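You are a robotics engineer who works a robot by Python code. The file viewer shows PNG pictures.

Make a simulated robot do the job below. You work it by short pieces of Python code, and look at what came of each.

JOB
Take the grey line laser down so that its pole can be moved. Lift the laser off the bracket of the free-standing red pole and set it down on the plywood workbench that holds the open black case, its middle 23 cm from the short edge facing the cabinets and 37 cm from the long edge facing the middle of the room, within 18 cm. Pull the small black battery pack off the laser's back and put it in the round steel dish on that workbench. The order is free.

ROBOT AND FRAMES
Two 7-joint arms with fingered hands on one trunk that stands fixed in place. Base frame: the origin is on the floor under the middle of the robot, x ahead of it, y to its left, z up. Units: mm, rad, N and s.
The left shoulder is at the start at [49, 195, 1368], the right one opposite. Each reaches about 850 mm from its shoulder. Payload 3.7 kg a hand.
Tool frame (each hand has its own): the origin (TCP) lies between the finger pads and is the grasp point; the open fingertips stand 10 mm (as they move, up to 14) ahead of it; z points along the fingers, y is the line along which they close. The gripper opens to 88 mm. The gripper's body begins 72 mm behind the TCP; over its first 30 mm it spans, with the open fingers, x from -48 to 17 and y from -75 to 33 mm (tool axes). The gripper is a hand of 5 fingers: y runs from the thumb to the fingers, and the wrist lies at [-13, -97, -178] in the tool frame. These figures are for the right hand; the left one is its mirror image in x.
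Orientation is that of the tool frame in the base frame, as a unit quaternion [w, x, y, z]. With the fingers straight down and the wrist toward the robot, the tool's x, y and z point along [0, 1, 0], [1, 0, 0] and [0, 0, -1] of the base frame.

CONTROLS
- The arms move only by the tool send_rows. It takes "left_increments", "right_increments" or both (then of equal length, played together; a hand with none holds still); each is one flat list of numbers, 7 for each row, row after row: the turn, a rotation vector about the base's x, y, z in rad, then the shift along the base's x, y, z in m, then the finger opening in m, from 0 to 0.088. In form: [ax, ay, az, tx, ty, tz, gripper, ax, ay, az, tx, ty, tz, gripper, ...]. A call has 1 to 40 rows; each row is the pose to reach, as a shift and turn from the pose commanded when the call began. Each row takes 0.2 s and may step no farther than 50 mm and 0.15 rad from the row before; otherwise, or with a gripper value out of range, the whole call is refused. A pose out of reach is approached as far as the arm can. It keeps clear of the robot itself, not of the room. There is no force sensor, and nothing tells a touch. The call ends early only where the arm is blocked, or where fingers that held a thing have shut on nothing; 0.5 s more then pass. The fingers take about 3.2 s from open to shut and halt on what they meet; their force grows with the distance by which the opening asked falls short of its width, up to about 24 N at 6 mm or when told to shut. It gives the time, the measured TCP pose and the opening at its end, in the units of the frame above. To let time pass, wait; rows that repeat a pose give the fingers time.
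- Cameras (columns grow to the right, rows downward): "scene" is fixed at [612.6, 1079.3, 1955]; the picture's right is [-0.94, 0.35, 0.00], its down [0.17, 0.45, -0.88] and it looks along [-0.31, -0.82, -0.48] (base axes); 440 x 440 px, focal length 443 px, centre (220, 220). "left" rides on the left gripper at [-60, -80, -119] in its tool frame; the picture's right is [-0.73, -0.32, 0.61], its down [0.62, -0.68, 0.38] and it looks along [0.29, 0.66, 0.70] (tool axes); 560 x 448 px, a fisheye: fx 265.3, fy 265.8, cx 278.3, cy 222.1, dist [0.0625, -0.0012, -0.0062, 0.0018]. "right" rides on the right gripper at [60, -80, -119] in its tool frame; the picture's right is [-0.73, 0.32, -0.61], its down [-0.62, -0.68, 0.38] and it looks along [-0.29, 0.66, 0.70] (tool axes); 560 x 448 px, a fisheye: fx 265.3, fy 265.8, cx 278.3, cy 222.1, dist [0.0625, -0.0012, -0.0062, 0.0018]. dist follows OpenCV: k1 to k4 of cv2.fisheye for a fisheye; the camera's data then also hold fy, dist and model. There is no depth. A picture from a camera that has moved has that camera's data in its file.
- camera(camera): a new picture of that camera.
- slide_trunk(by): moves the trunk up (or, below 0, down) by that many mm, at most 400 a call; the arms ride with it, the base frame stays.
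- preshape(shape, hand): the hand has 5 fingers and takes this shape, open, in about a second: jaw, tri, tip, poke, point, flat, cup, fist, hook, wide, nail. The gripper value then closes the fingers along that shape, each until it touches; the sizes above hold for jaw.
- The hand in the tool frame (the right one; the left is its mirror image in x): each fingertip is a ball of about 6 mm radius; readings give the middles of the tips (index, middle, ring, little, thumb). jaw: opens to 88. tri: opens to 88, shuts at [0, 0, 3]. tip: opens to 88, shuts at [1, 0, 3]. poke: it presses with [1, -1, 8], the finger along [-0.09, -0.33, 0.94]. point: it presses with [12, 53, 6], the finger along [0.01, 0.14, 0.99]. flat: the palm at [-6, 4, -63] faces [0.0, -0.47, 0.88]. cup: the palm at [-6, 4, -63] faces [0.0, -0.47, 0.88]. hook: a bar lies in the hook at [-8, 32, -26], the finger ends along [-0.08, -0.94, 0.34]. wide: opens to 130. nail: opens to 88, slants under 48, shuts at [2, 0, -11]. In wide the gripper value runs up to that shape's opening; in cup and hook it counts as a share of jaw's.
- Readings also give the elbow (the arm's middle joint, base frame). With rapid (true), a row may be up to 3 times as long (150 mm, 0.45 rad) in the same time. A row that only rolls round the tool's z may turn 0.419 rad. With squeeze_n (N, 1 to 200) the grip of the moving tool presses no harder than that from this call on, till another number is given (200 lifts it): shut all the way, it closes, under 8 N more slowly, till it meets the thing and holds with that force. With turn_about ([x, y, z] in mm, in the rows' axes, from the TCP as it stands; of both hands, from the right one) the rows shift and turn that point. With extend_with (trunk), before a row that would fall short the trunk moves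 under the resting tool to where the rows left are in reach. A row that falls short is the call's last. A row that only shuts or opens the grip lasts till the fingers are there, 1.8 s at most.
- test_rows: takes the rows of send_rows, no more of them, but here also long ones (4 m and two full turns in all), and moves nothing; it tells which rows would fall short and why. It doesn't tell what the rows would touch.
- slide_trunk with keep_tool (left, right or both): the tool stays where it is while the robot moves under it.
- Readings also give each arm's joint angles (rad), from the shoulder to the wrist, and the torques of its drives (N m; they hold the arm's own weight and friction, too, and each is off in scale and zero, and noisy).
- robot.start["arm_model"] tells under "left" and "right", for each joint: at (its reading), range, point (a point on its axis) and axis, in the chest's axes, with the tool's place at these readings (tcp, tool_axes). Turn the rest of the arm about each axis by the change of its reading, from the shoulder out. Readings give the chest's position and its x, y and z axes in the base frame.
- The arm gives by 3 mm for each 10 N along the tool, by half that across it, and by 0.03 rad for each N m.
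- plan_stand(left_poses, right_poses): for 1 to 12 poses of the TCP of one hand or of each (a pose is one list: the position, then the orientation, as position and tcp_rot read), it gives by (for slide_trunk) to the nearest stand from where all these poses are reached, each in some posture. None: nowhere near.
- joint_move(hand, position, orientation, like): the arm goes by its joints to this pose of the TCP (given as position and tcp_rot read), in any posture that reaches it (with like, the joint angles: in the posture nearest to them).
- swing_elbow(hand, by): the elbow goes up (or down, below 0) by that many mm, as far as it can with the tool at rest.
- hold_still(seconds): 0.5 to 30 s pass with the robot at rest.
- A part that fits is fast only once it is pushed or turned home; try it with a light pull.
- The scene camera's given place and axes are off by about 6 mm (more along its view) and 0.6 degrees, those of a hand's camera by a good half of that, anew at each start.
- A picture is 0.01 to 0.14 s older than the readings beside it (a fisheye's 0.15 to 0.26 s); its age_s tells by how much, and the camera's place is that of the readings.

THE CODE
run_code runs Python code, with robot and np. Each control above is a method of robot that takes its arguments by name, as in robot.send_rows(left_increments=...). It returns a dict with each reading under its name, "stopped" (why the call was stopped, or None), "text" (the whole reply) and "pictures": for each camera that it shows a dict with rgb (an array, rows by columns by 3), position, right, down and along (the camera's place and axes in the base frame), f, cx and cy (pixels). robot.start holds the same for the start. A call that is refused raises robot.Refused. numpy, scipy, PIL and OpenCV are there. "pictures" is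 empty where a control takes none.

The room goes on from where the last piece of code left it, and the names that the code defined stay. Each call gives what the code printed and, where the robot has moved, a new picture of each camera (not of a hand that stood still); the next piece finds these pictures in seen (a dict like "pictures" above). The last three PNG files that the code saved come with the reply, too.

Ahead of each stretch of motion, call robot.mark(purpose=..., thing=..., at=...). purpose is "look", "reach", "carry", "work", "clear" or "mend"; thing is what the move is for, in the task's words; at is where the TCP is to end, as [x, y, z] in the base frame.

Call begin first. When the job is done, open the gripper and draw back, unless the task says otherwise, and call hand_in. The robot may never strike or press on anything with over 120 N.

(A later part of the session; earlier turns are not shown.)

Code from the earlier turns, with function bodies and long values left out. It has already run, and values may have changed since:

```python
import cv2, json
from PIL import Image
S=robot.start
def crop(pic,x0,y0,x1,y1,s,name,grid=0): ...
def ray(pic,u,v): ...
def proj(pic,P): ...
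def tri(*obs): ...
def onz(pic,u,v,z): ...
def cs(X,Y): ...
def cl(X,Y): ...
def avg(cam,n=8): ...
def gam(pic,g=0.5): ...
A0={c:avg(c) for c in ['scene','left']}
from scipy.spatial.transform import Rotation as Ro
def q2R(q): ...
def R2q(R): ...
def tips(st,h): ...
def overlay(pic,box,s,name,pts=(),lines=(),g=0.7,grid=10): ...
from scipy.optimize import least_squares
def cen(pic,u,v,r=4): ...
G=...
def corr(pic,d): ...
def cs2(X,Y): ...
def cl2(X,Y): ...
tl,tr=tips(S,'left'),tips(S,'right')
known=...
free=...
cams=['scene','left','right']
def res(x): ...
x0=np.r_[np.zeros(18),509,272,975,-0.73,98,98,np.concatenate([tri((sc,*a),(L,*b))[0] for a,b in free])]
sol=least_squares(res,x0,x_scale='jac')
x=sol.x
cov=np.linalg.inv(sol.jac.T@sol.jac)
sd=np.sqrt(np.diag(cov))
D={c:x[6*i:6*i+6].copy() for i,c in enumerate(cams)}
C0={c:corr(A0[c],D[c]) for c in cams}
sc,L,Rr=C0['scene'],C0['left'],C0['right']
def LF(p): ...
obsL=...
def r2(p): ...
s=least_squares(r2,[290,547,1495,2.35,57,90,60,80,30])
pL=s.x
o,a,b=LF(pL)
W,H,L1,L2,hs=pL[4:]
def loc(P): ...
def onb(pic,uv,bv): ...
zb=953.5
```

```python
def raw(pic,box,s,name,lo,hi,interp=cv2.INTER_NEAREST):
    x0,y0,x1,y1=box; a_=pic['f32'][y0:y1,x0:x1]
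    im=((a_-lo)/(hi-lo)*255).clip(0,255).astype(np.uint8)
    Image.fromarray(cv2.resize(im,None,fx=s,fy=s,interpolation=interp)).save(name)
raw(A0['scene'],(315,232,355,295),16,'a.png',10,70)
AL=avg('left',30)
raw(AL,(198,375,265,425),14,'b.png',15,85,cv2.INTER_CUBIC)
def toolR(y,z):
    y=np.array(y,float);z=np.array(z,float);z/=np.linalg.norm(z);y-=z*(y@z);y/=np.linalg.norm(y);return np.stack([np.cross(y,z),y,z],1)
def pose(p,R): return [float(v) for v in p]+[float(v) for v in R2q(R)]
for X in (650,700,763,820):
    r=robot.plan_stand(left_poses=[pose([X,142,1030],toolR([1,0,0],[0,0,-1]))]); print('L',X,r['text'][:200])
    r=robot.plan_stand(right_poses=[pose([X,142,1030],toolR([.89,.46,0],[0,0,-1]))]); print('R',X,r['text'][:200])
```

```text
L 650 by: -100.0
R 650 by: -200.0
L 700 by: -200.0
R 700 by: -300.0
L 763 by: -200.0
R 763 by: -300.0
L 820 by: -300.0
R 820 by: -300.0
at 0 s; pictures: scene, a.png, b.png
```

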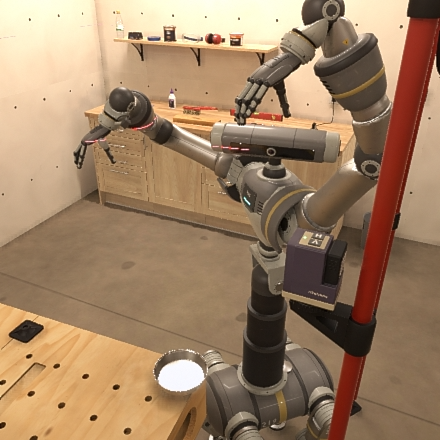

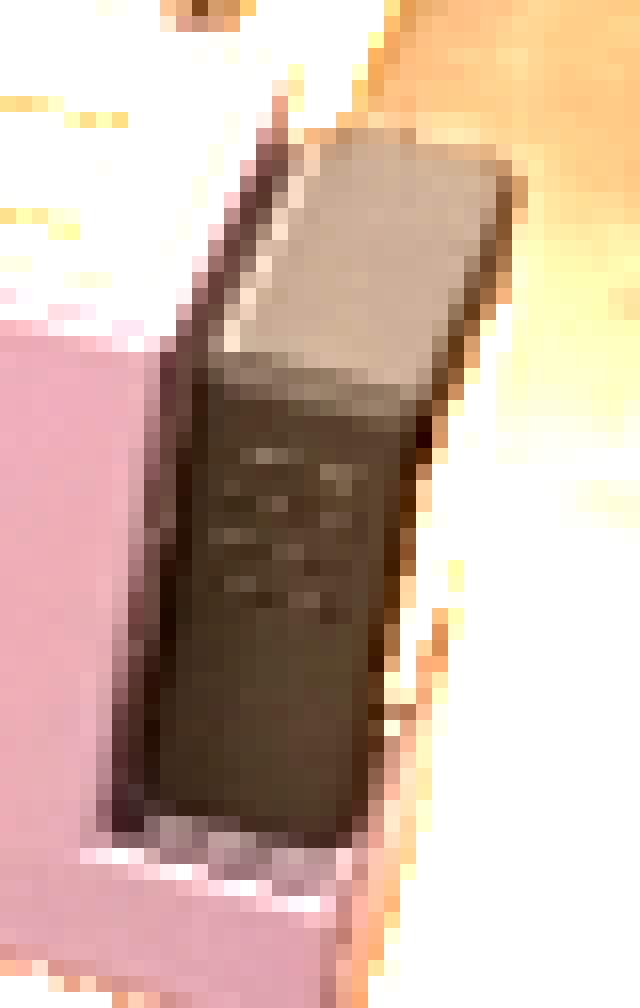

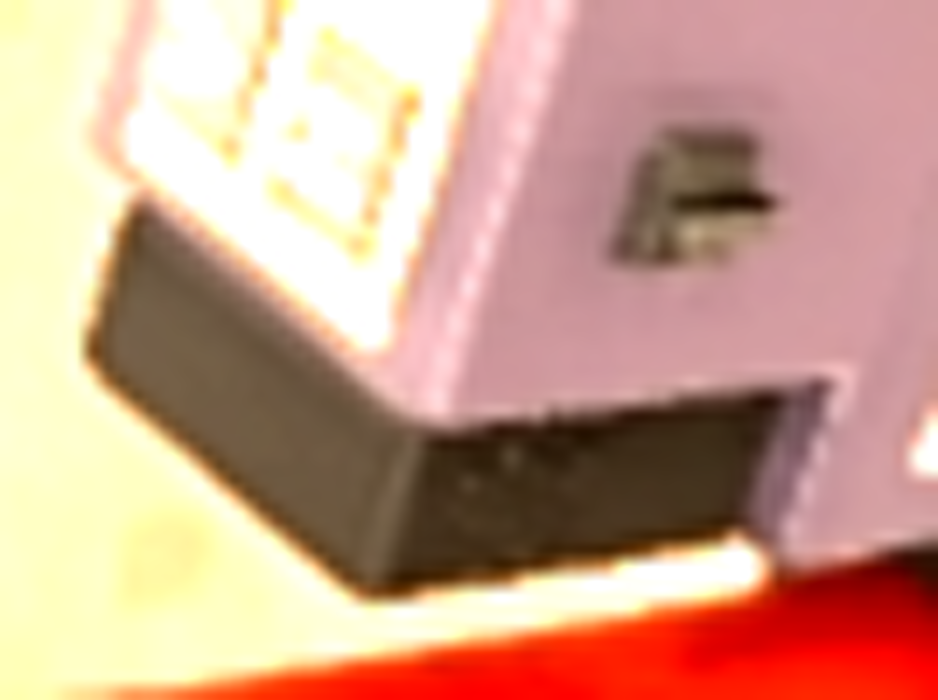

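```python
AM=S['arm_model']
def fk(h,q,ch=None):
    m=AM[h]; R=np.eye(3); t=np.zeros(3); pts=[]
    for i in range(7):
        p=np.array(m['point'][i]); ax=np.array(m['axis'][i]); ax=ax/np.linalg.norm(ax)
        pts.append(R@p+t)
        Ri=Ro.from_rotvec(ax*(q[i]-m['at'][i])).as_matrix()
        t=t+R@(p-Ri@p); R=R@Ri
    P=R@np.array(m['tcp'])+t; Rt=R@np.array(m['tool_axes']).T
    pts=np.array(pts)
    if ch is not None:
        cp,cR=ch; P=cp+cR@P; Rt=cR@Rt; pts=cp+pts@cR.T
    return P,Rt,pts
def chest(st): return np.array(st['chest position']),np.array(st['chest axes']).T
ch0=chest(S)
for h in ('left','right'):
    P,Rt,pts=fk(h,S[h+'_joint angles'],ch0); print(P,S[h+'_position'],pts[3],S[h+'_elbow'],pts[5])
def ik(h,P,R,ch,q0,w=0.02):
    rg=np.array(AM[h]['range'])
    def f(q):
        p,r,_=fk(h,q,ch); return np.r_[(p-P)/100,Ro.from_matrix(r@R.T).as_rotvec()*2,w*(q-q0)]
    s=least_squares(f,np.clip(q0,rg[:,0]+.03,rg[:,1]-.03),bounds=(rg[:,0]+.02,rg[:,1]-.02),max_nfev=60)
    return s.x,np.linalg.norm(s.fun[:6])*100
up=np.array([0,0,1.])
def lp(a_,b_,z_): return o+a_*a+b_*b+z_*up
rng=np.random.default_rng(0)
import time
t0=time.time()
def best(h,P,R,ch,n=8):
    rg=np.array(AM[h]['range']); out=[]
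    for k in range(n):
        q0=np.array(S[h+'_joint angles']) if k==0 else rg[:,0]+(rg[:,1]-rg[:,0])*rng.uniform(.15,.85,7)
        q,e=ik(h,P,R,ch,q0,0.005)
        if e<1: out.append((np.min(np.r_[q-rg[:,0],rg[:,1]-q]),q,fk(h,q,ch)[2][3],k))
    return out
for sg in (1,-1):
    for ph in (0,30,60,80):
        f=np.radians(ph); R=toolR(sg*b,np.sin(f)*a-np.cos(f)*up)
        out=best('left',lp(20,0,60),R,ch0)
        print(sg,ph)
        for m_,q,e,k in sorted(out,key=lambda t:-t[0])[:3]+[t for t in out if t[3]==0]: print('   ',k,round(m_,2),q,e)
print(time.time()-t0)
```

```text
[ 254.267  348.725 1725.957] [252.5, 348.1, 1725.7] [  10.723  394.452 1633.702] [10.6, 394.9, 1633.1] [ 156.95   361.521 1903.552]
[ 532.601 -194.52  1462.495] [533.0, -193.8, 1461.8] [ 282.742 -412.595 1467.835] [280.1, -414.7, 1465.5] [ 435.633 -207.291 1640.322]
1 0
    3 0.35 [ 2.261  0.059  1.022  1.601 -1.731 -1.659 -1.086] [ 293.832  240.318 1591.815]
    2 0.33 [ 2.613 -0.07   1.424  1.601 -2.116 -1.279 -0.947] [ 213.172  201.418 1659.686]
    7 0.33 [ 0.681  2.234 -0.145  1.6   -1.355  1.597 -2.557] [ -54.943  459.905 1543.244]
    0 0.21 [ 0.701  2.05   0.032  1.6    1.61  -1.794  0.61 ] [ -27.603  489.851 1505.392]
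1 30
    0 0.24 [ 0.47   2.265 -0.007  1.722  1.49  -1.765  0.48 ] [ -20.976  450.852 1571.454]
    4 0.24 [ 0.467  2.324 -0.06   1.722  1.54  -1.702  0.483] [ -26.507  439.091 1583.58 ]
    5 0.21 [ 0.464  2.359 -0.09   1.722  1.571 -1.664  0.484] [ -29.293  431.547 1590.88 ]
    0 0.24 [ 0.47   2.265 -0.007  1.722  1.49  -1.765  0.48 ] [ -20.976  450.852 1571.454]
1 60
    6 0.51 [1.506 0.124 0.518 1.893 1.678 1.498 1.607] [ 378.86   250.847 1374.438]
    0 0.15 [ 0.309  2.418 -0.083  1.894  1.276 -1.776  0.409] [   1.729  417.199 1613.368]
    5 0.07 [ 0.298  2.497 -0.139  1.894  1.335 -1.693  0.431] [  -0.345  398.233 1628.933]
    0 0.15 [ 0.309  2.418 -0.083  1.894  1.276 -1.776  0.409] [   1.729  417.199 1613.368]
1 80
    5 0.25 [ 1.486 -0.154  0.736  2.016  1.557  0.938  1.439] [ 382.108  163.665 1363.635]
    0 0.05 [ 0.209  2.516 -0.17   2.016  1.107 -1.787  0.39 ] [  22.182  394.041 1635.427]
    1 0.02 [ 1.083  0.79   0.07   2.017 -0.935 -1.987 -1.382] [ 269.382  432.865 1286.601]
    0 0.05 [ 0.209  2.516 -0.17   2.016  1.107 -1.787  0.39 ] [  22.182  394.041 1635.427]
-1 0
-1 30
-1 60
    5 0.12 [ 2.062  0.066  1.474  1.113 -0.073  1.887 -0.488] [ 338.72   246.604 1527.608]
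    2 0.11 [ 1.859  0.121  1.136  1.113  0.199  1.901 -0.725] [ 359.094  262.086 1474.707]
    3 0.02 [ 1.666  0.256  0.773  1.113  0.493  1.987 -0.98 ] [ 362.47   299.519 1420.995]
-1 80
    7 0.26 [ 1.563  0.148  0.906  1.252  0.293  1.745 -0.719] [ 375.198  267.557 1385.51 ]
    5 0.24 [ 1.508  0.195  0.81   1.252  0.38   1.771 -0.793] [ 372.374  280.933 1369.898]
    3 0.09 [ 1.345  0.405  0.472  1.252  0.684  1.914 -1.044] [ 348.507  338.559 1328.246]
3.3155148029327393
at 0 s; pictures: none, as the robot has not moved
```

```python
def rectify(pic,O,ex,ey,xr,yr,s,name,g=0.7,grid=10):
    xs=np.arange(xr[0],xr[1],1/s); ys=np.arange(yr[0],yr[1],1/s)
    X,Y=np.meshgrid(xs,ys); Pw=O+X.reshape(-1,1)*ex+Y.reshape(-1,1)*ey
    uv=proj(pic,Pw).astype(np.float32)
    im=cv2.remap(gam(pic,g)['rgb'],uv[:,0].reshape(X.shape),uv[:,1].reshape(X.shape),cv2.INTER_CUBIC)
    ov=im.copy()
    for v in range(int(np.ceil(xr[0]/grid))*grid,int(xr[1]),grid):
        cv2.line(ov,(int((v-xr[0])*s),0),(int((v-xr[0])*s),im.shape[0]),(0,255,255),1)
    for v in range(int(np.ceil(yr[0]/grid))*grid,int(yr[1]),grid):
        cv2.line(ov,(0,int((v-yr[0])*s)),(im.shape[1],int((v-yr[0])*s)),(0,255,255),1)
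    im=cv2.addWeighted(im,.8,ov,.2,0)
    for v in range(int(np.ceil(xr[0]/grid))*grid,int(xr[1]),grid): cv2.putText(im,str(v),(int((v-xr[0])*s)-10,12),0,.35,(0,255,255),1)
    for v in range(int(np.ceil(yr[0]/grid))*grid,int(yr[1]),grid): cv2.putText(im,str(v),(0,int((v-yr[0])*s)+4),0,.35,(0,255,255),1)
    Image.fromarray(im).save(name)
Rl=q2R(S['left_tcp_rot']); pl=np.array(S['left_position'])
rectify(sc,pl+Rl[:,0]*35,Rl[:,1],Rl[:,2],(-80,80),(-120,20),5,'a.png')
rectify(sc,pl+Rl[:,0]*0,Rl[:,1],Rl[:,2],(-80,80),(-120,20),5,'b.png')
rectify(A0['left'],pl+Rl[:,0]*-2,Rl[:,1],Rl[:,2],(-80,80),(-120,20),5,'c.png')
```

```text
at 0 s; pictures: a.png, b.png, c.png
```

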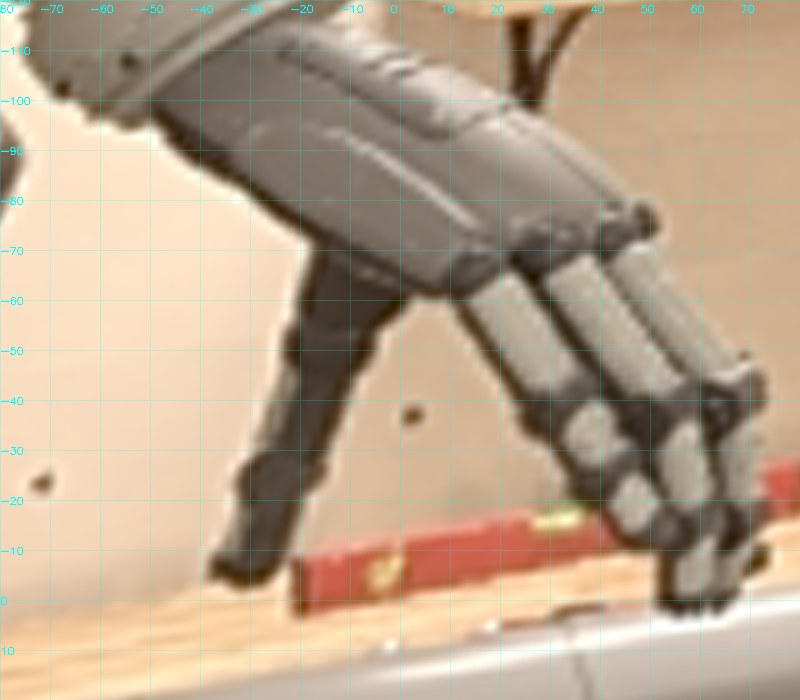

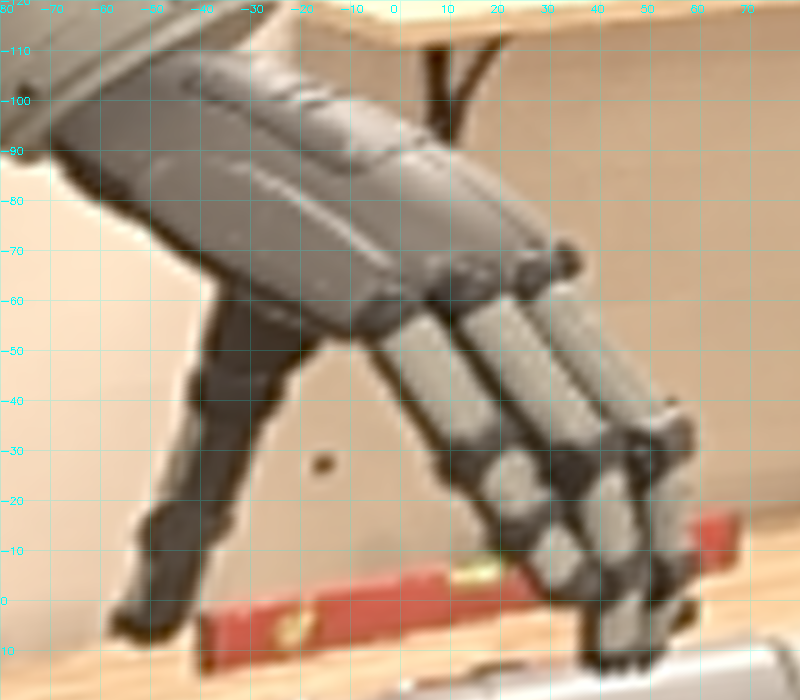

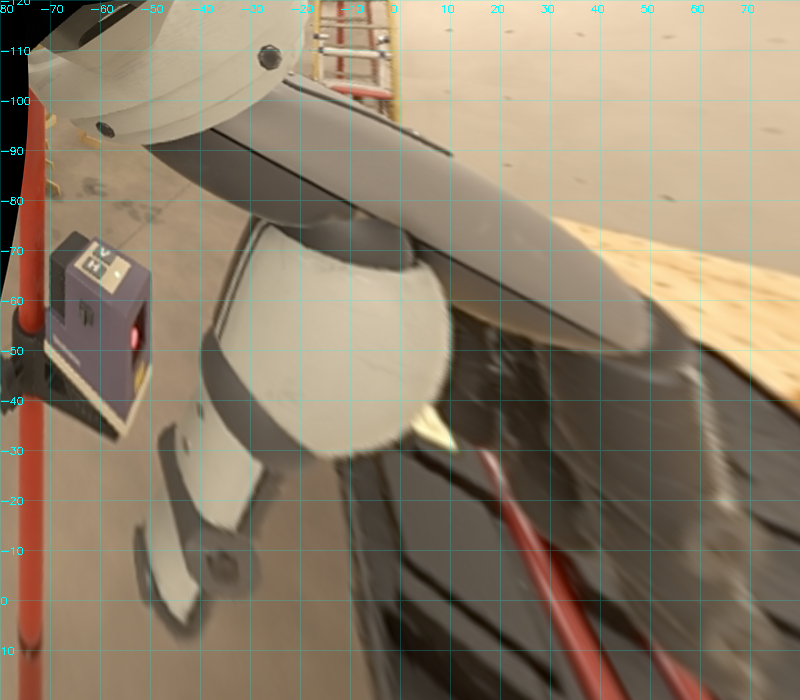

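```python
def by_of(**k):
    r=robot.plan_stand(**k); return r.get('by')
wl=np.array([13,-97,-178.])
Rd=toolR([1,0,0],[0,0,-1]); Rd=Ro.from_rotvec([0,-0.5,0]).as_matrix()@Rd
t0=time.time()
for zw in (1200,1080,950,800):
    row=[]
    for lev in (0,-100,-200,-300,-400):
        lo,hi=250,1100
        f=lambda X:(lambda v:v is not None and v>=lev-1)(by_of(left_poses=[pose(np.array([X,195,zw])-Rd@wl,Rd)]))
        if not f(400) and not f(300): row.append(None); continue
        lo=400 if f(400) else 300
        for i in range(7):
            m=(lo+hi)/2
            if f(m): lo=m
            else: hi=m
        row.append(round(lo))
    print(zw,row,time.time()-t0)
    if time.time()-t0>100: break
print(onz(sc,355,408,0))
```

```text
1200 [537, 591, 668, 827, 827] 6.2238709926605225
1080 [477, 559, 662, 843, 843] 13.038061141967773
950 [356, 488, 624, 838, 838] 19.747100830078125
800 [None, 306, 526, 788, 788] 25.35352659225464
[-576.441  -88.945    0.   ]
at 0 s; pictures: scene
```

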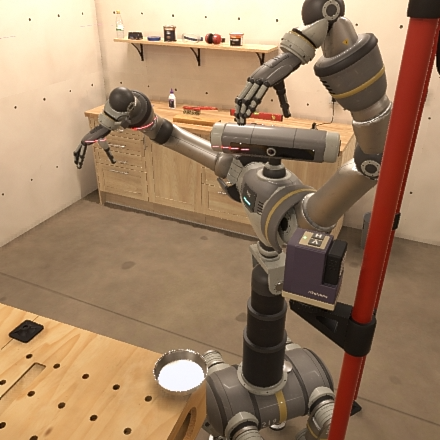

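```python
from scipy.interpolate import CubicSpline
from scipy.spatial.transform import RotationSpline, Slerp
CMD={'left':(np.array([253.5,348.6,1725.5]),toolR([1,0,0],[0,0,-1])),'right':(np.array([532.7,-194.5,1461.8]),toolR([1,0,0],[0,0,-1]))}
GR={'left':88.,'right':88.}
def dense(h,wps,N=400):
    Ps=[CMD[h][0]]+[np.array(w[0],float) for w in wps]; Rs=[CMD[h][1]]+[w[1] for w in wps]; gs=[GR[h]]+[w[2] for w in wps]
    d=[max(np.linalg.norm(Ps[i+1]-Ps[i]),300*np.linalg.norm(Ro.from_matrix(Rs[i+1]@Rs[i].T).as_rotvec()),1e-3) for i in range(len(wps))]
    t=np.r_[0,np.cumsum(d)]; u=np.linspace(0,t[-1],N)
    P=np.stack([np.interp(u,t,np.array(Ps)[:,k]) for k in range(3)],1); Q=Slerp(t,Ro.from_matrix(Rs))(np.clip(u,0,t[-1])).as_quat(); g=np.interp(u,t,gs)
    for i in range(1,N):
        if Q[i]@Q[i-1]<0: Q[i]*=-1
    if len(wps)>1:
        Z=np.c_[P,Q]; Z2=Z.copy()
        for j in range(1,len(wps)):   # round each corner by a parabola
            w=0.45*min(d[j-1],d[j]); i0,i1,i2=[int(round(v/t[-1]*(N-1))) for v in (t[j]-w,t[j],t[j]+w)]
            s_=np.linspace(0,1,i2-i0+1)[:,None]; Z2[i0:i2+1]=(1-s_)**2*Z[i0]+2*s_*(1-s_)*Z[i1]+s_**2*Z[i2]
        P,Q=Z2[:,:3],Z2[:,3:]
    return P,Ro.from_quat(Q),g
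def plan(v=35,w=0.11,n=None,ease=True,**hands):
    Dn={};need=1
    for h,wps in hands.items():
        P,R,g=dense(h,wps)
        c=np.r_[0,np.cumsum(np.maximum(np.maximum(np.linalg.norm(np.diff(P,axis=0),axis=1)/v,(R[1:]*R[:-1].inv()).magnitude()/w),1e-9))]
        Dn[h]=(P,R,g,c); need=max(need,c[-1])
    if n is None: n=int(np.ceil(need))+(2 if ease else 0)
    sp=np.ones(n)
    if ease and n>=4: sp[0]=sp[-1]=.33; sp[1]=sp[-2]=.7
    fr=np.cumsum(sp)/sp.sum(); out={};end={};tr={}
    for h,(P,R,g,c) in Dn.items():
        rows=[];tr[h]=[]; sl=Slerp(c,R)
        for f in fr:
            s_=min(f*c[-1],c[-1]); p=np.array([np.interp(s_,c,P[:,k]) for k in range(3)]); r=sl(s_).as_matrix(); gg=float(np.interp(s_,c,g))
            rows+=list(Ro.from_matrix(r@CMD[h][1].T).as_rotvec())+list((p-CMD[h][0])/1000)+[min(gg/1000,0.088)]; tr[h].append((p,r))
        out[h+'_increments']=[float(z) for z in rows]; end[h]=(p,r,gg)
    return out,end,tr
LOG=[]
def show(r,hs=('left','right')):
    print('t',r['time_s'],'stopped',r['stopped'],'chest',r['chest position'])
    for h in hs:
        print(h,r[h+'_position'],'err',np.array(r[h+'_position'])-CMD[h][0],'rot err',Ro.from_matrix(q2R(r[h+'_tcp_rot'])@CMD[h][1].T).as_rotvec(),'w',r[h+'_gripper_width'])
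        print('  q',r[h+'_joint angles'],'tau',r[h+'_joint torques'],'elbow',r[h+'_elbow'])
def go(**k):
    global ST
    out,end,_=plan(**{a_:b_ for a_,b_ in k.items() if a_!='extra'})
    r=robot.send_rows(**out,**k.get('extra',{}))
    for h,(p,R,g) in end.items(): CMD[h]=(p,R); GR[h]=g
    ST=r; LOG.append(r); show(r,list(end)); 
    print(r['text'].split('time_s')[0][:400])
    return r
def test(**k):
    out,end,_=plan(**k); r=robot.test_rows(**out); print(len(list(out.values())[0])//7,r['text'][:700]); return r
ph=np.radians(45); RG=toolR(b,np.sin(ph)*a-np.cos(ph)*up); PG=lp(14,0,65)
print(PG,RG)
r=test(left=[(PG-RG[:,2]*95,RG,88)]); print(r.keys())
r=test(left=[(PG-RG[:,2]*95,RG,88),(PG,RG,88),(PG+up*50,RG,88)])
```

```text
[ 276.991  559.044 1545.816] [[-0.498  0.71  -0.498]
 [ 0.502  0.704  0.502]
 [ 0.707 -0.    -0.707]]
12 every row is in reach
left fingertips at the last pose, as now bent (base frame): [[361.0, 544.0, 1608.0], [354.0, 553.0, 1617.0], [349.0, 558.0, 1629.0], [349.0, 555.0, 1650.0], [289.0, 477.0, 1612.0]]
dict_keys(['stopped', 'text', 'every row is in reach', 'left fingertips at the last pose, as now bent (base frame)', 'pictures'])
16 every row is in reach
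left fingertips at the last pose, as now bent (base frame): [[314.0, 592.0, 1591.0], [307.0, 600.0, 1600.0], [301.0, 606.0, 1612.0], [301.0, 603.0, 1632.0], [241.0, 524.0, 1595.0]]
at 0 s; pictures: scene
```

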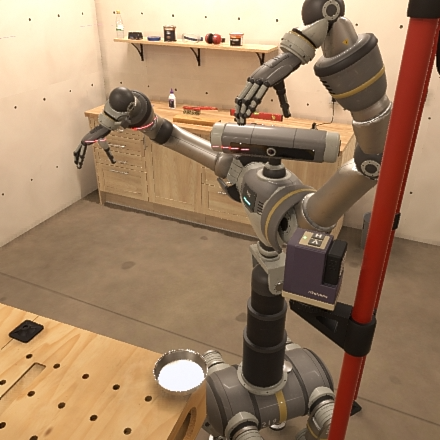

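```python
def Rz(d): return Ro.from_rotvec([0,0,np.radians(d)]).as_matrix()
def chm(sx,sz,th):
    R=Ro.from_rotvec([0,np.radians(th),0]).as_matrix(); return np.array([sx,0,sz])-R@[20,0,0],R
def frame(c,yaw):
    a_=Rz(yaw)@[1,0,0]; b_=np.array([a_[1],-a_[0],0]); return np.array(c)-43.7*a_,a_,b_
ql=np.array([1.3,.7,-1.2,1.2,1.4,-1.2,.8]); qr=np.array(S['right_joint angles'])
for ch in (chm(153,1168,17),chm(225,1118,28)):
  for c in ([763,142,953.5],[720,140,953.5]):
    for yaw in (-30,-45,-60,-75):
        o_,a_,b_=frame(c,yaw)
        q,e=ik('left',o_+14*a_+65*up,toolR(b_,a_-up),ch,ql,.005)
        ps=np.radians(55)
        q2,e2=ik('right',o_+76*a_+83*up,toolR(-b_,-np.sin(ps)*a_-np.cos(ps)*up),ch,qr,.005)
        print(round(ch[0][0]),c[0],yaw,'L',round(e),np.round(q,2),np.round(fk('left',q,ch)[2][3]),'R',round(e2),np.round(q2,2),np.round(fk('right',q2,ch)[2][3]))
r=test(v=48,w=.148,ease=False,left=[(PG-RG[:,2]*95,RG,88),(PG,RG,88),(PG+up*50,RG,88),([450,430,1530],Rz(-60)@RG,88),([580,260,1380],Rz(-150)@RG,88),([590,200,1330],Rz(-185)@RG,88)])
```

```text
134 763 -30 L 0 [ 1.37  0.67 -0.72  1.32  1.8  -1.33 -1.93] [ 404.  385. 1056.] R 69 [ 1.78 -0.13 -1.17  0.19  2.23 -1.32 -0.41] [ 479. -124. 1151.]
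134 763 -45 L 0 [ 1.49  0.58 -0.78  1.03  1.93 -1.57 -2.25] [ 431.  359. 1082.] R 31 [ 1.76 -0.13 -0.97  0.19  2.02 -1.24 -0.28] [ 480. -128. 1148.]
134 763 -60 L 73 [ 1.82  0.25 -1.97  0.05  2.84 -1.96  2.98] [ 482.  249. 1141.] R 0 [ 1.63 -0.02 -0.83  0.54  1.75 -1.1   0.04] [ 481. -168. 1108.]
134 763 -75 L 48 [ 1.86  0.23 -2.07  0.1   2.84 -1.99  2.98] [ 483.  245. 1152.] R 0 [ 1.51  0.2  -0.98  1.07  1.49 -0.82  0.64] [ 469. -236. 1069.]
134 720 -30 L 0 [ 1.28  0.77 -0.7   1.55  1.81 -1.27 -1.83] [ 376.  413. 1047.] R 39 [ 1.79 -0.14 -1.34  0.19  2.41 -1.4  -0.42] [ 478. -121. 1150.]
134 720 -45 L 0 [ 1.33  0.64 -0.61  1.31  1.86 -1.58 -2.1 ] [ 403.  380. 1046.] R 2 [ 1.75 -0.14 -0.98  0.19  2.04 -1.34 -0.29] [ 479. -125. 1147.]
134 720 -60 L 83 [ 1.8   0.24 -1.97  0.05  2.84 -1.99  2.98] [ 481.  248. 1135.] R 0 [ 1.5   0.16 -0.89  1.    1.68 -1.02  0.32] [ 470. -225. 1066.]
134 720 -75 L 47 [ 1.9   0.31 -2.09  0.3   2.84 -1.99  2.98] [ 478.  272. 1163.] R 0 [ 1.46  0.31 -1.02  1.34  1.38 -0.8   0.85] [ 458. -271. 1055.]
207 763 -30 L 0 [ 1.46  0.78 -0.56  1.68  1.79 -1.37 -1.68] [ 444.  418. 1000.] R 19 [ 2.04 -0.16 -1.16  0.19  2.25 -1.51 -0.34] [ 550. -116. 1124.]
207 763 -45 L 0 [ 1.52  0.67 -0.52  1.46  1.88 -1.64 -1.95] [ 470.  391. 1002.] R 0 [ 1.82  0.04 -0.81  0.77  1.79 -1.31  0.09] [ 554. -186. 1059.]
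207 763 -60 L 109 [ 2.15  0.39 -2.02  0.38  2.84 -1.99  2.98] [ 542.  298. 1134.] R 0 [ 1.71  0.22 -0.88  1.2   1.62 -1.05  0.52] [ 542. -245. 1024.]
207 763 -75 L 68 [ 2.23  0.41 -2.12  0.53  2.84 -1.99  2.98] [ 538.  305. 1156.] R 0 [ 1.68  0.33 -0.96  1.5   1.29 -0.9   1.02] [ 531. -280. 1015.]
207 720 -30 L 0 [ 1.37  0.86 -0.5   1.86  1.8  -1.34 -1.59] [418. 438. 993.] R 0 [ 1.86 -0.04 -0.79  0.63  1.86 -1.53 -0.09] [ 554. -159. 1073.]
207 720 -45 L 0 [ 1.41  0.74 -0.44  1.66  1.9  -1.61 -1.85] [445. 409. 985.] R 0 [ 1.72  0.16 -0.83  1.12  1.76 -1.25  0.29] [ 544. -227. 1025.]
207 720 -60 L 116 [ 2.43  0.86 -2.19  1.35  2.84 -1.4   2.98] [ 451.  431. 1187.] R 0 [ 1.66  0.31 -0.91  1.45  1.56 -1.02  0.69] [ 531. -274. 1010.]
207 720 -75 L 80 [ 2.38  0.63 -2.2   1.03  2.84 -1.76  2.98] [ 499.  372. 1191.] R 0 [ 1.63  0.39 -0.95  1.7   1.19 -0.94  1.17] [ 520. -299. 1001.]
32 every row is in reach
left fingertips at the last pose, as now bent (base frame): [[551.0, 170.0, 1325.0], [557.0, 161.0, 1334.0], [562.0, 155.0, 1346.0], [562.0, 158.0, 1367.0], [629.0, 231.0, 1329.0]]
at 0 s; pictures: scene
```

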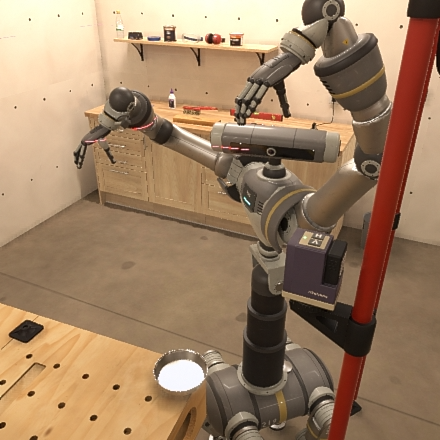

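```python
def ike(h,P,R,ch,q0,ez):
    rg=np.array(AM[h]['range'])
    def f(q):
        p,r,pts=fk(h,q,ch); return np.r_[(p-P)/100,Ro.from_matrix(r@R.T).as_rotvec()*2,(pts[3][2]-ez)/3000]
    s=least_squares(f,np.clip(q0,rg[:,0]+.03,rg[:,1]-.03),bounds=(rg[:,0]+.02,rg[:,1]-.02),max_nfev=80)
    return s.x,np.linalg.norm(s.fun[:6])*100
ql=np.array([1.6,.7,-1.,1.4,2.1,-1.5,-2.1])
for ch in (chm(153,1168,17),chm(200,1135,24)):
  for c in ([750,145,953.5],[710,140,953.5]):
    for yaw in (-45,-55,-65):
      for ez in (1100,1200):
        o_,a_,b_=frame(c,yaw)
        q,e=ike('left',o_+14*a_+65*up,toolR(b_,a_-up),ch,ql,ez)
        ps=np.radians(55)
        q2,e2=ike('right',o_+76*a_+83*up,toolR(-b_,-np.sin(ps)*a_-np.cos(ps)*up),ch,qr,ez)
        print(round(ch[0][0]),c[0],yaw,'L',round(e),np.round(q,2),np.round(fk('left',q,ch)[2][3]),'R',round(e2),np.round(q2,2),np.round(fk('right',q2,ch)[2][3]))
```

```text
134 750 -45 L 0 [ 1.56  0.68 -1.01  1.11  2.11 -1.46 -2.26] [ 419.  386. 1100.] R 23 [ 1.76 -0.13 -0.99  0.19  2.04 -1.27 -0.28] [ 479. -125. 1148.]
134 750 -45 L 0 [ 2.03  0.72 -1.93  1.11  2.79 -1.21 -2.57] [ 420.  394. 1200.] R 23 [ 1.76 -0.14 -0.97  0.19  2.02 -1.27 -0.28] [ 479. -125. 1148.]
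134 750 -55 L 0 [ 1.57  0.54 -0.87  0.87  2.   -1.72 -2.43] [ 442.  348. 1100.] R 0 [ 1.6  -0.2  -0.05  0.41  1.03 -1.34 -0.1 ] [ 475. -126. 1112.]
134 750 -55 L 0 [ 2.    0.6  -1.96  0.87  2.84 -1.46 -2.73] [ 442.  360. 1195.] R 0 [ 1.85 -0.02 -1.79  0.41  2.84 -1.04 -0.23] [ 485. -159. 1155.]
134 750 -65 L 0 [ 1.66  0.36 -0.72  0.5   1.77 -1.99 -2.69] [ 469.  293. 1125.] R 0 [ 1.62  0.17 -1.15  0.89  1.9  -0.86  0.3 ] [ 479. -225. 1100.]
134 750 -65 L 0 [ 1.94  0.42 -1.96  0.5   2.84 -1.78 -2.89] [ 468.  305. 1178.] R 0 [ 1.94  0.19 -1.89  0.89  2.84 -0.62 -0.05] [ 485. -229. 1181.]
134 710 -45 L 0 [ 1.53  0.82 -1.06  1.36  2.17 -1.35 -2.19] [ 390.  420. 1100.] R 0 [ 1.57 -0.15 -0.29  0.49  1.29 -1.45 -0.12] [ 475. -136. 1100.]
134 710 -45 L 0 [ 2.04  0.85 -1.9   1.36  2.71 -1.11 -2.48] [ 392.  426. 1200.] R 0 [ 1.85  0.02 -1.78  0.49  2.84 -1.14 -0.3 ] [ 486. -171. 1157.]
134 710 -55 L 0 [ 1.55  0.72 -1.03  1.18  2.17 -1.57 -2.34] [ 412.  395. 1100.] R 0 [ 1.63  0.2  -1.17  0.93  2.03 -0.97  0.16] [ 478. -233. 1100.]
134 710 -55 L 0 [ 2.03  0.76 -1.92  1.18  2.77 -1.33 -2.64] [ 413.  403. 1200.] R 0 [ 1.92  0.21 -1.85  0.93  2.84 -0.76 -0.15] [ 484. -238. 1178.]
134 710 -65 L 0 [ 1.57  0.59 -0.94  0.96  2.09 -1.81 -2.5 ] [ 435.  360. 1100.] R 0 [ 1.63  0.32 -1.27  1.19  1.88 -0.73  0.48] [ 471. -273. 1100.]
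134 710 -65 L 0 [ 2.02  0.63 -1.97  0.96  2.82 -1.55 -2.81] [ 436.  370. 1200.] R 0 [ 2.    0.31 -1.95  1.19  2.83 -0.46  0.  ] [ 477. -269. 1200.]
182 750 -45 L 0 [ 1.8   0.87 -1.2   1.39  2.28 -1.32 -2.18] [ 433.  432. 1100.] R 0 [ 1.84  0.04 -1.1   0.61  2.11 -1.23 -0.05] [ 532. -180. 1100.]
182 750 -45 L 0 [ 2.32  0.85 -2.05  1.39  2.82 -1.11 -2.5 ] [ 431.  428. 1200.] R 0 [ 2.04  0.06 -1.78  0.61  2.84 -1.1  -0.23] [ 534. -186. 1146.]
182 750 -55 L 0 [ 1.81  0.78 -1.19  1.22  2.3  -1.53 -2.34] [ 454.  409. 1100.] R 0 [ 1.86  0.23 -1.32  0.99  2.17 -0.91  0.2 ] [ 529. -244. 1100.]
182 750 -55 L 0 [ 2.27  0.77 -2.03  1.22  2.84 -1.34 -2.64] [ 452.  407. 1194.] R 0 [ 2.11  0.23 -1.86  0.99  2.84 -0.75 -0.09] [ 529. -242. 1167.]
182 750 -65 L 0 [ 1.82  0.66 -1.14  1.01  2.27 -1.76 -2.48] [ 478.  378. 1100.] R 0 [ 1.86  0.34 -1.37  1.24  1.96 -0.69  0.54] [ 521. -279. 1100.]
182 750 -65 L 0 [ 2.22  0.66 -2.    1.01  2.84 -1.57 -2.77] [ 475.  378. 1187.] R 0 [ 2.2   0.31 -1.97  1.24  2.84 -0.45  0.06] [ 520. -270. 1193.]
182 710 -45 L 0 [ 1.77  0.98 -1.21  1.6   2.29 -1.24 -2.11] [ 407.  455. 1100.] R 0 [ 1.86  0.24 -1.33  1.02  2.27 -1.02  0.08] [ 528. -246. 1100.]
182 710 -45 L 0 [ 2.36  0.96 -2.05  1.6   2.75 -1.03 -2.43] [ 404.  452. 1200.] R 0 [ 2.1   0.24 -1.82  1.02  2.84 -0.88 -0.17] [ 529. -246. 1163.]
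182 710 -55 L 0 [ 1.79  0.9  -1.21  1.45  2.34 -1.43 -2.27] [ 427.  438. 1100.] R 0 [ 1.86  0.36 -1.37  1.26  2.13 -0.79  0.35] [ 520. -285. 1100.]
182 710 -55 L 0 [ 2.33  0.88 -2.05  1.45  2.81 -1.23 -2.59] [ 424.  434. 1200.] R 0 [ 2.17  0.34 -1.91  1.26  2.84 -0.6  -0.04] [ 520. -279. 1184.]
182 710 -65 L 0 [ 1.81  0.8  -1.2   1.28  2.35 -1.63 -2.41] [ 449.  415. 1100.] R 0 [ 1.86  0.44 -1.4   1.47  1.84 -0.63  0.73] [ 511. -311. 1100.]
182 710 -65 L 0 [ 2.3   0.78 -2.06  1.28  2.84 -1.44 -2.73] [ 447.  411. 1200.] R 0 [ 2.23  0.41 -1.96  1.47  2.67 -0.34  0.23] [ 510. -301. 1200.]
at 0 s; pictures: none, as the robot has not moved
```

```python
robot.mark(purpose="reach",thing="grey line laser",at=[float(v) for v in PG])
r=go(left=[(PG-RG[:,2]*90,RG,88)])
```

```text
t 2.9 stopped None chest [29.5, 0.1, 1368.4]
left [323.4, 512.6, 1608.0] err [ 1.583 -1.271 -1.456] rot err [-0.002  0.    -0.003] w 87.6
  q [0.108, 2.482, 0.229, 1.543, 1.503, -1.829, 0.386] tau [5.66, 9.41, 4.59, -4.9, -0.49, 0.2, 0.21] elbow [49.6, 391.7, 1637.5]
at 3 s; pictures: scene, left
```

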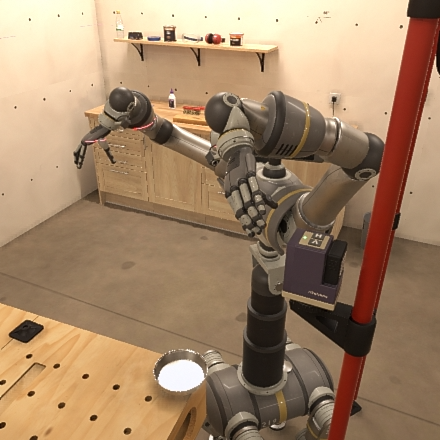

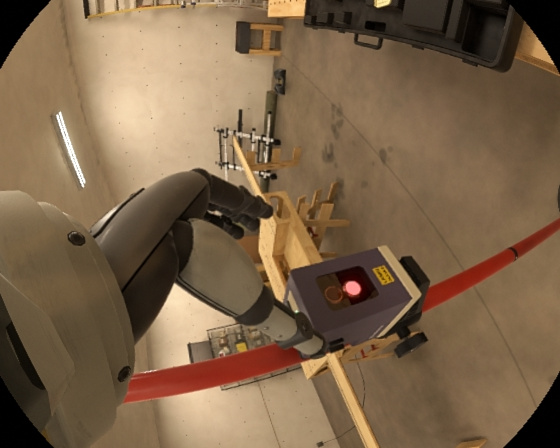

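```python
def laser_lines(o_,a_,b_,u_=up,bat=True):
    f=lambda A,B,Z:o_+A*a_+B*b_+Z*u_
    prof=[(0,0),(0,H),(L1,H),(L1,hs),(L2,hs),(L2,0)]; ls=[]
    for i in range(6):
        p,q=prof[i],prof[(i+1)%6]
        for s_ in (-1,1): ls.append((f(p[0],s_*W/2,p[1]),f(q[0],s_*W/2,q[1])))
        ls.append((f(p[0],-W/2,p[1]),f(p[0],W/2,p[1])))
    sw=[(30,71),(30,86),(44,86),(44,71)]
    for i in range(4): ls.append((f(sw[i][0],-W/2,sw[i][1]),f(sw[(i+1)%4][0],-W/2,sw[(i+1)%4][1])))
    if bat:
        pr=[(63,45),(63,100),(85,100),(85,45)]
        for i in range(4):
            p,q=pr[i],pr[(i+1)%4]
            for s_ in (-1,1): ls.append((f(p[0],s_*24.4,p[1]),f(q[0],s_*24.4,q[1])))
            ls.append((f(p[0],-24.4,p[1]),f(p[0],24.4,p[1])))
    return ls
A1={c:avg(c) for c in ('scene','left')}; C1={c:corr(A1[c],D[c]) for c in A1}; S1=ST
overlay(C1['left'],(275,230,440,375),6,'a.png',tips(ST,'left'),laser_lines(o,a,b))
overlay(C1['left'],(275,230,440,375),6,'b.png')
overlay(C1['scene'],(215,170,360,320),6,'c.png',tips(ST,'left'),laser_lines(o,a,b))
print(A1['left']['position']-RG@[-60,-80,-119], fk('left',ST['left_joint angles'],chest(ST))[0])
```

```text
[ 323.534  513.795 1608.481] [ 323.944  513.553 1608.164]
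at 3 s; pictures: a.png, b.png, c.png
```

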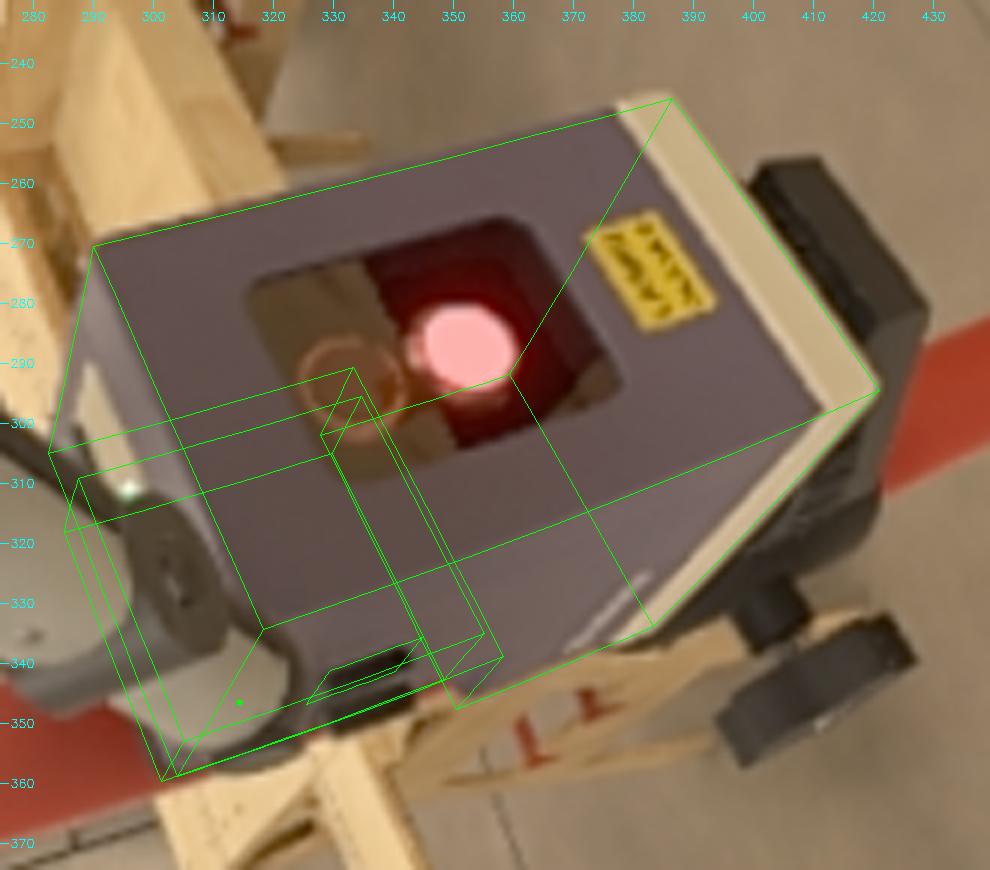

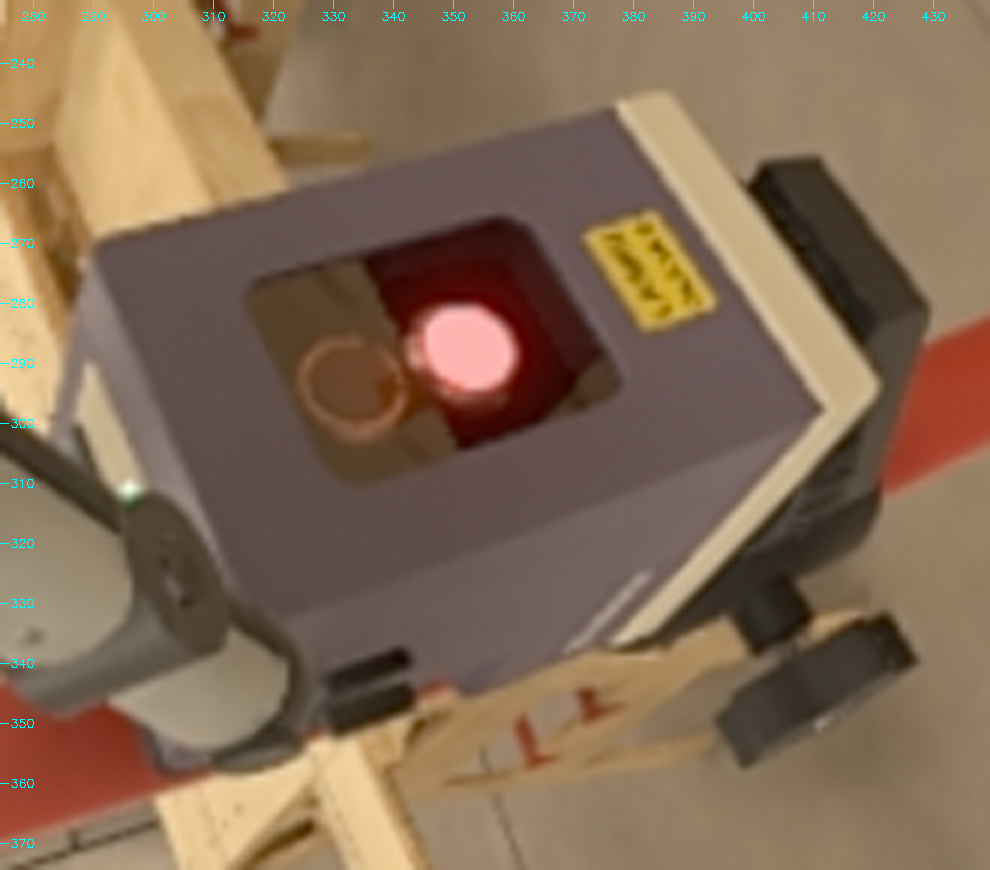

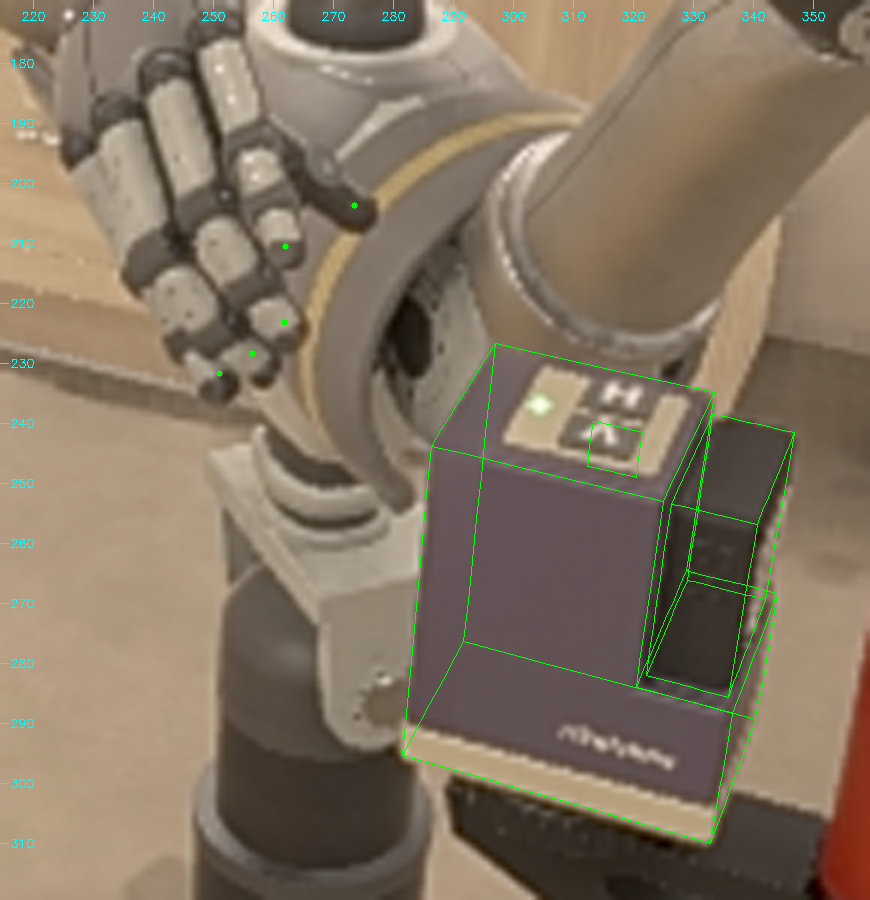

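```python
def c3(X,Y): return (275+X/6-.5,230+Y/6-.5)
def c4(X,Y): return (215+X/6-.5,170+Y/6-.5)
obs3=[('l1',c3(92,243),lambda W,H,L1,L2,hs:(0,W/2,H)),('l1',c3(668,88),lambda W,H,L1,L2,hs:(-1,W/2+1,0)),('l1',c3(883,386),lambda W,H,L1,L2,hs:(-1,-W/2-1,0)),
('l1',c3(460,698),lambda W,H,L1,L2,hs:(L2,-W/2,hs))]
t1=tips(S1,'left')
known2=known+[('scene',t1[0],c4(219,384),1.),('scene',t1[3],c4(289,251),1.),('scene',t1[4],c4(360,213),1.)]
xb=x.copy()
def res2(x):
    r=[];C={}
    for i,c in enumerate(cams):
        d=x[6*i:6*i+6]; C[c]=corr(A0[c],d); k=1 if c=='scene' else 0.55
        r+=list(d/np.array([4*k,4*k,7*k,.007*k,.007*k,.007*k]))
    n0,n1=x[54:60],x[60:66]
    C['left']=corr(C['left'],n0); C['l1']=corr(corr(A1['left'],x[6:12]),n1)
    for n_ in (n0,n1): r+=list(n_/np.array([.7,.7,.7,.002,.002,.002]))
    g=x[18:24]; e1=np.array([np.cos(g[3]),np.sin(g[3]),0]); e2=np.array([-e1[1],e1[0],0])
    for c in G:
        for (i,j),uv in G[c].items(): r+=list((proj(C[c],g[:3]+g[4]*i*e1+g[5]*j*e2)[0]-uv)/0.25)
    for c,P,uv,s in known2: r+=list((proj(C[c],P)[0]-uv)/s)
    F=x[24:45].reshape(-1,3)
    for P,(a_,b_) in zip(F,free): r+=list((proj(C['scene'],P)[0]-a_)/.5)+list((proj(C['left'],P)[0]-b_)/.5)
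    r+=list((proj(C['l1'],F[0])[0]-c3(128,491))/.7)+list((proj(C['l1'],F[3])[0]-c3(91,364))/1.)
    p=x[45:54]; o_,a_,b_=LF(p)
    for c,uv,f in obsL+obs3:
        q=f(*p[4:]); r+=list((proj(C[c],o_+q[0]*a_+q[1]*b_+[0,0,q[2]])[0]-uv)/.7)
    return np.array(r)
sol=least_squares(res2,np.r_[xb,pL,np.zeros(12)],x_scale='jac'); x2=sol.x
sd=np.sqrt(np.diag(np.linalg.inv(sol.jac.T@sol.jac)))
print(sol.cost,len(sol.fun)); print(x2[:18].reshape(3,6)*[1,1,1,1000,1000,1000]); print(x2[18:24],sd[18:24]); print(x2[45:54],sd[45:54]); print(loc(x2[45:48]))
overlay(A1['left'],(230,180,340,370),5,'a.png',tips(S1,'left'),g=.6)
```

```text
40.339278754504846 202
[[ 1.485 -1.139 -9.595 -7.218 -3.286 -7.849]
 [ 0.845  1.071 -6.819 -1.322  3.165 -4.007]
 [-0.141 -2.973 -0.19  -5.914  4.019  0.121]]
[512.109 266.155 955.81   -0.73  101.306 104.572] [1.514 1.491 3.161 0.002 0.378 0.4  ]
[ 287.216  548.639 1482.351    2.35    58.795  103.12    61.466   86.857   43.441] [1.011 1.233 1.262 0.006 0.651 0.843 0.678 0.819 0.87 ]
[-0.588 -0.071  1.535]
at 3 s; pictures: a.png
```

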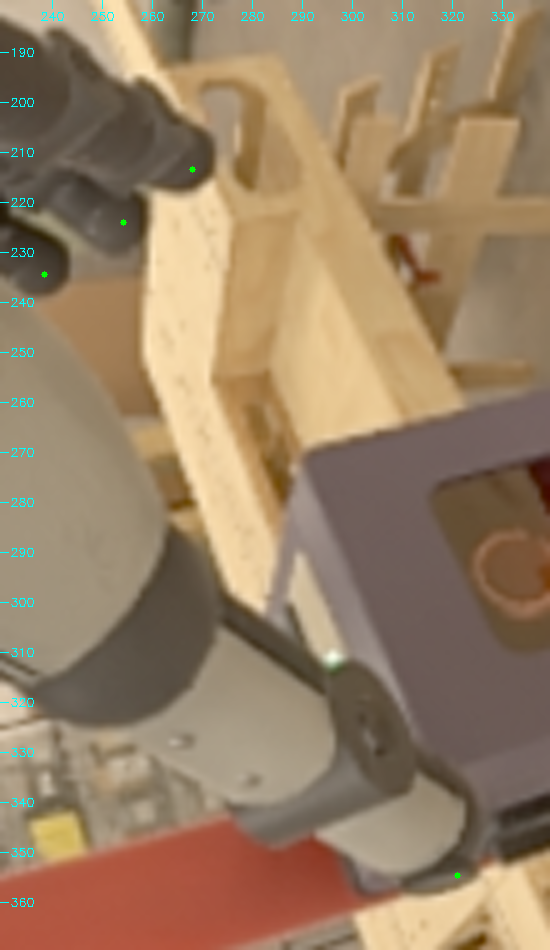

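```python
D={c:x2[6*i:6*i+6].copy() for i,c in enumerate(cams)}; pL=x2[45:54]; o,a,b=LF(pL); W,H,L1,L2,hs=pL[4:]; gB=x2[18:24]
RG=toolR(b,a-up); PG=lp(16.5,0,63)
robot.mark(purpose="reach",thing="grey line laser",at=[float(v) for v in PG])
r=go(v=22,left=[(PG+[-1,0,.7]-RG[:,2]*30,RG,88),(PG+[-1,0,.7],RG,80)])
def snap(cs_=('scene','left'),n=6): return {c:corr(avg(c,n),D[c]) for c in cs_}
C2=snap()
print([loc(t) for t in tips(ST,'left')])
overlay(C2['left'],(200,170,460,420),4,'a.png',tips(ST,'left'),laser_lines(o,a,b,bat=False))
overlay(C2['scene'],(240,195,360,320),7,'b.png',tips(ST,'left'))
```

```text
t 4.8 stopped None chest [30.0, -0.1, 1368.4]
left [274.9, 559.5, 1547.3] err [ 0.275 -0.882  1.249] rot err [-0.001 -0.004 -0.002] w 80.6
  q [0.372, 2.309, 0.023, 1.789, 1.363, -1.819, 0.419] tau [3.6, 10.02, 4.58, -4.9, -0.48, -0.43, 0.09] elbow [-3.3, 441.4, 1591.2]

[array([16.711, 43.376, 58.809]), array([24.953, 45.269, 69.67 ]), array([32.491, 45.46 , 80.813]), array([ 30.946,  44.119, 101.252]), array([ 17.793, -48.63 ,  63.087])]
at 5 s; pictures: scene, left, a.png, b.png
```

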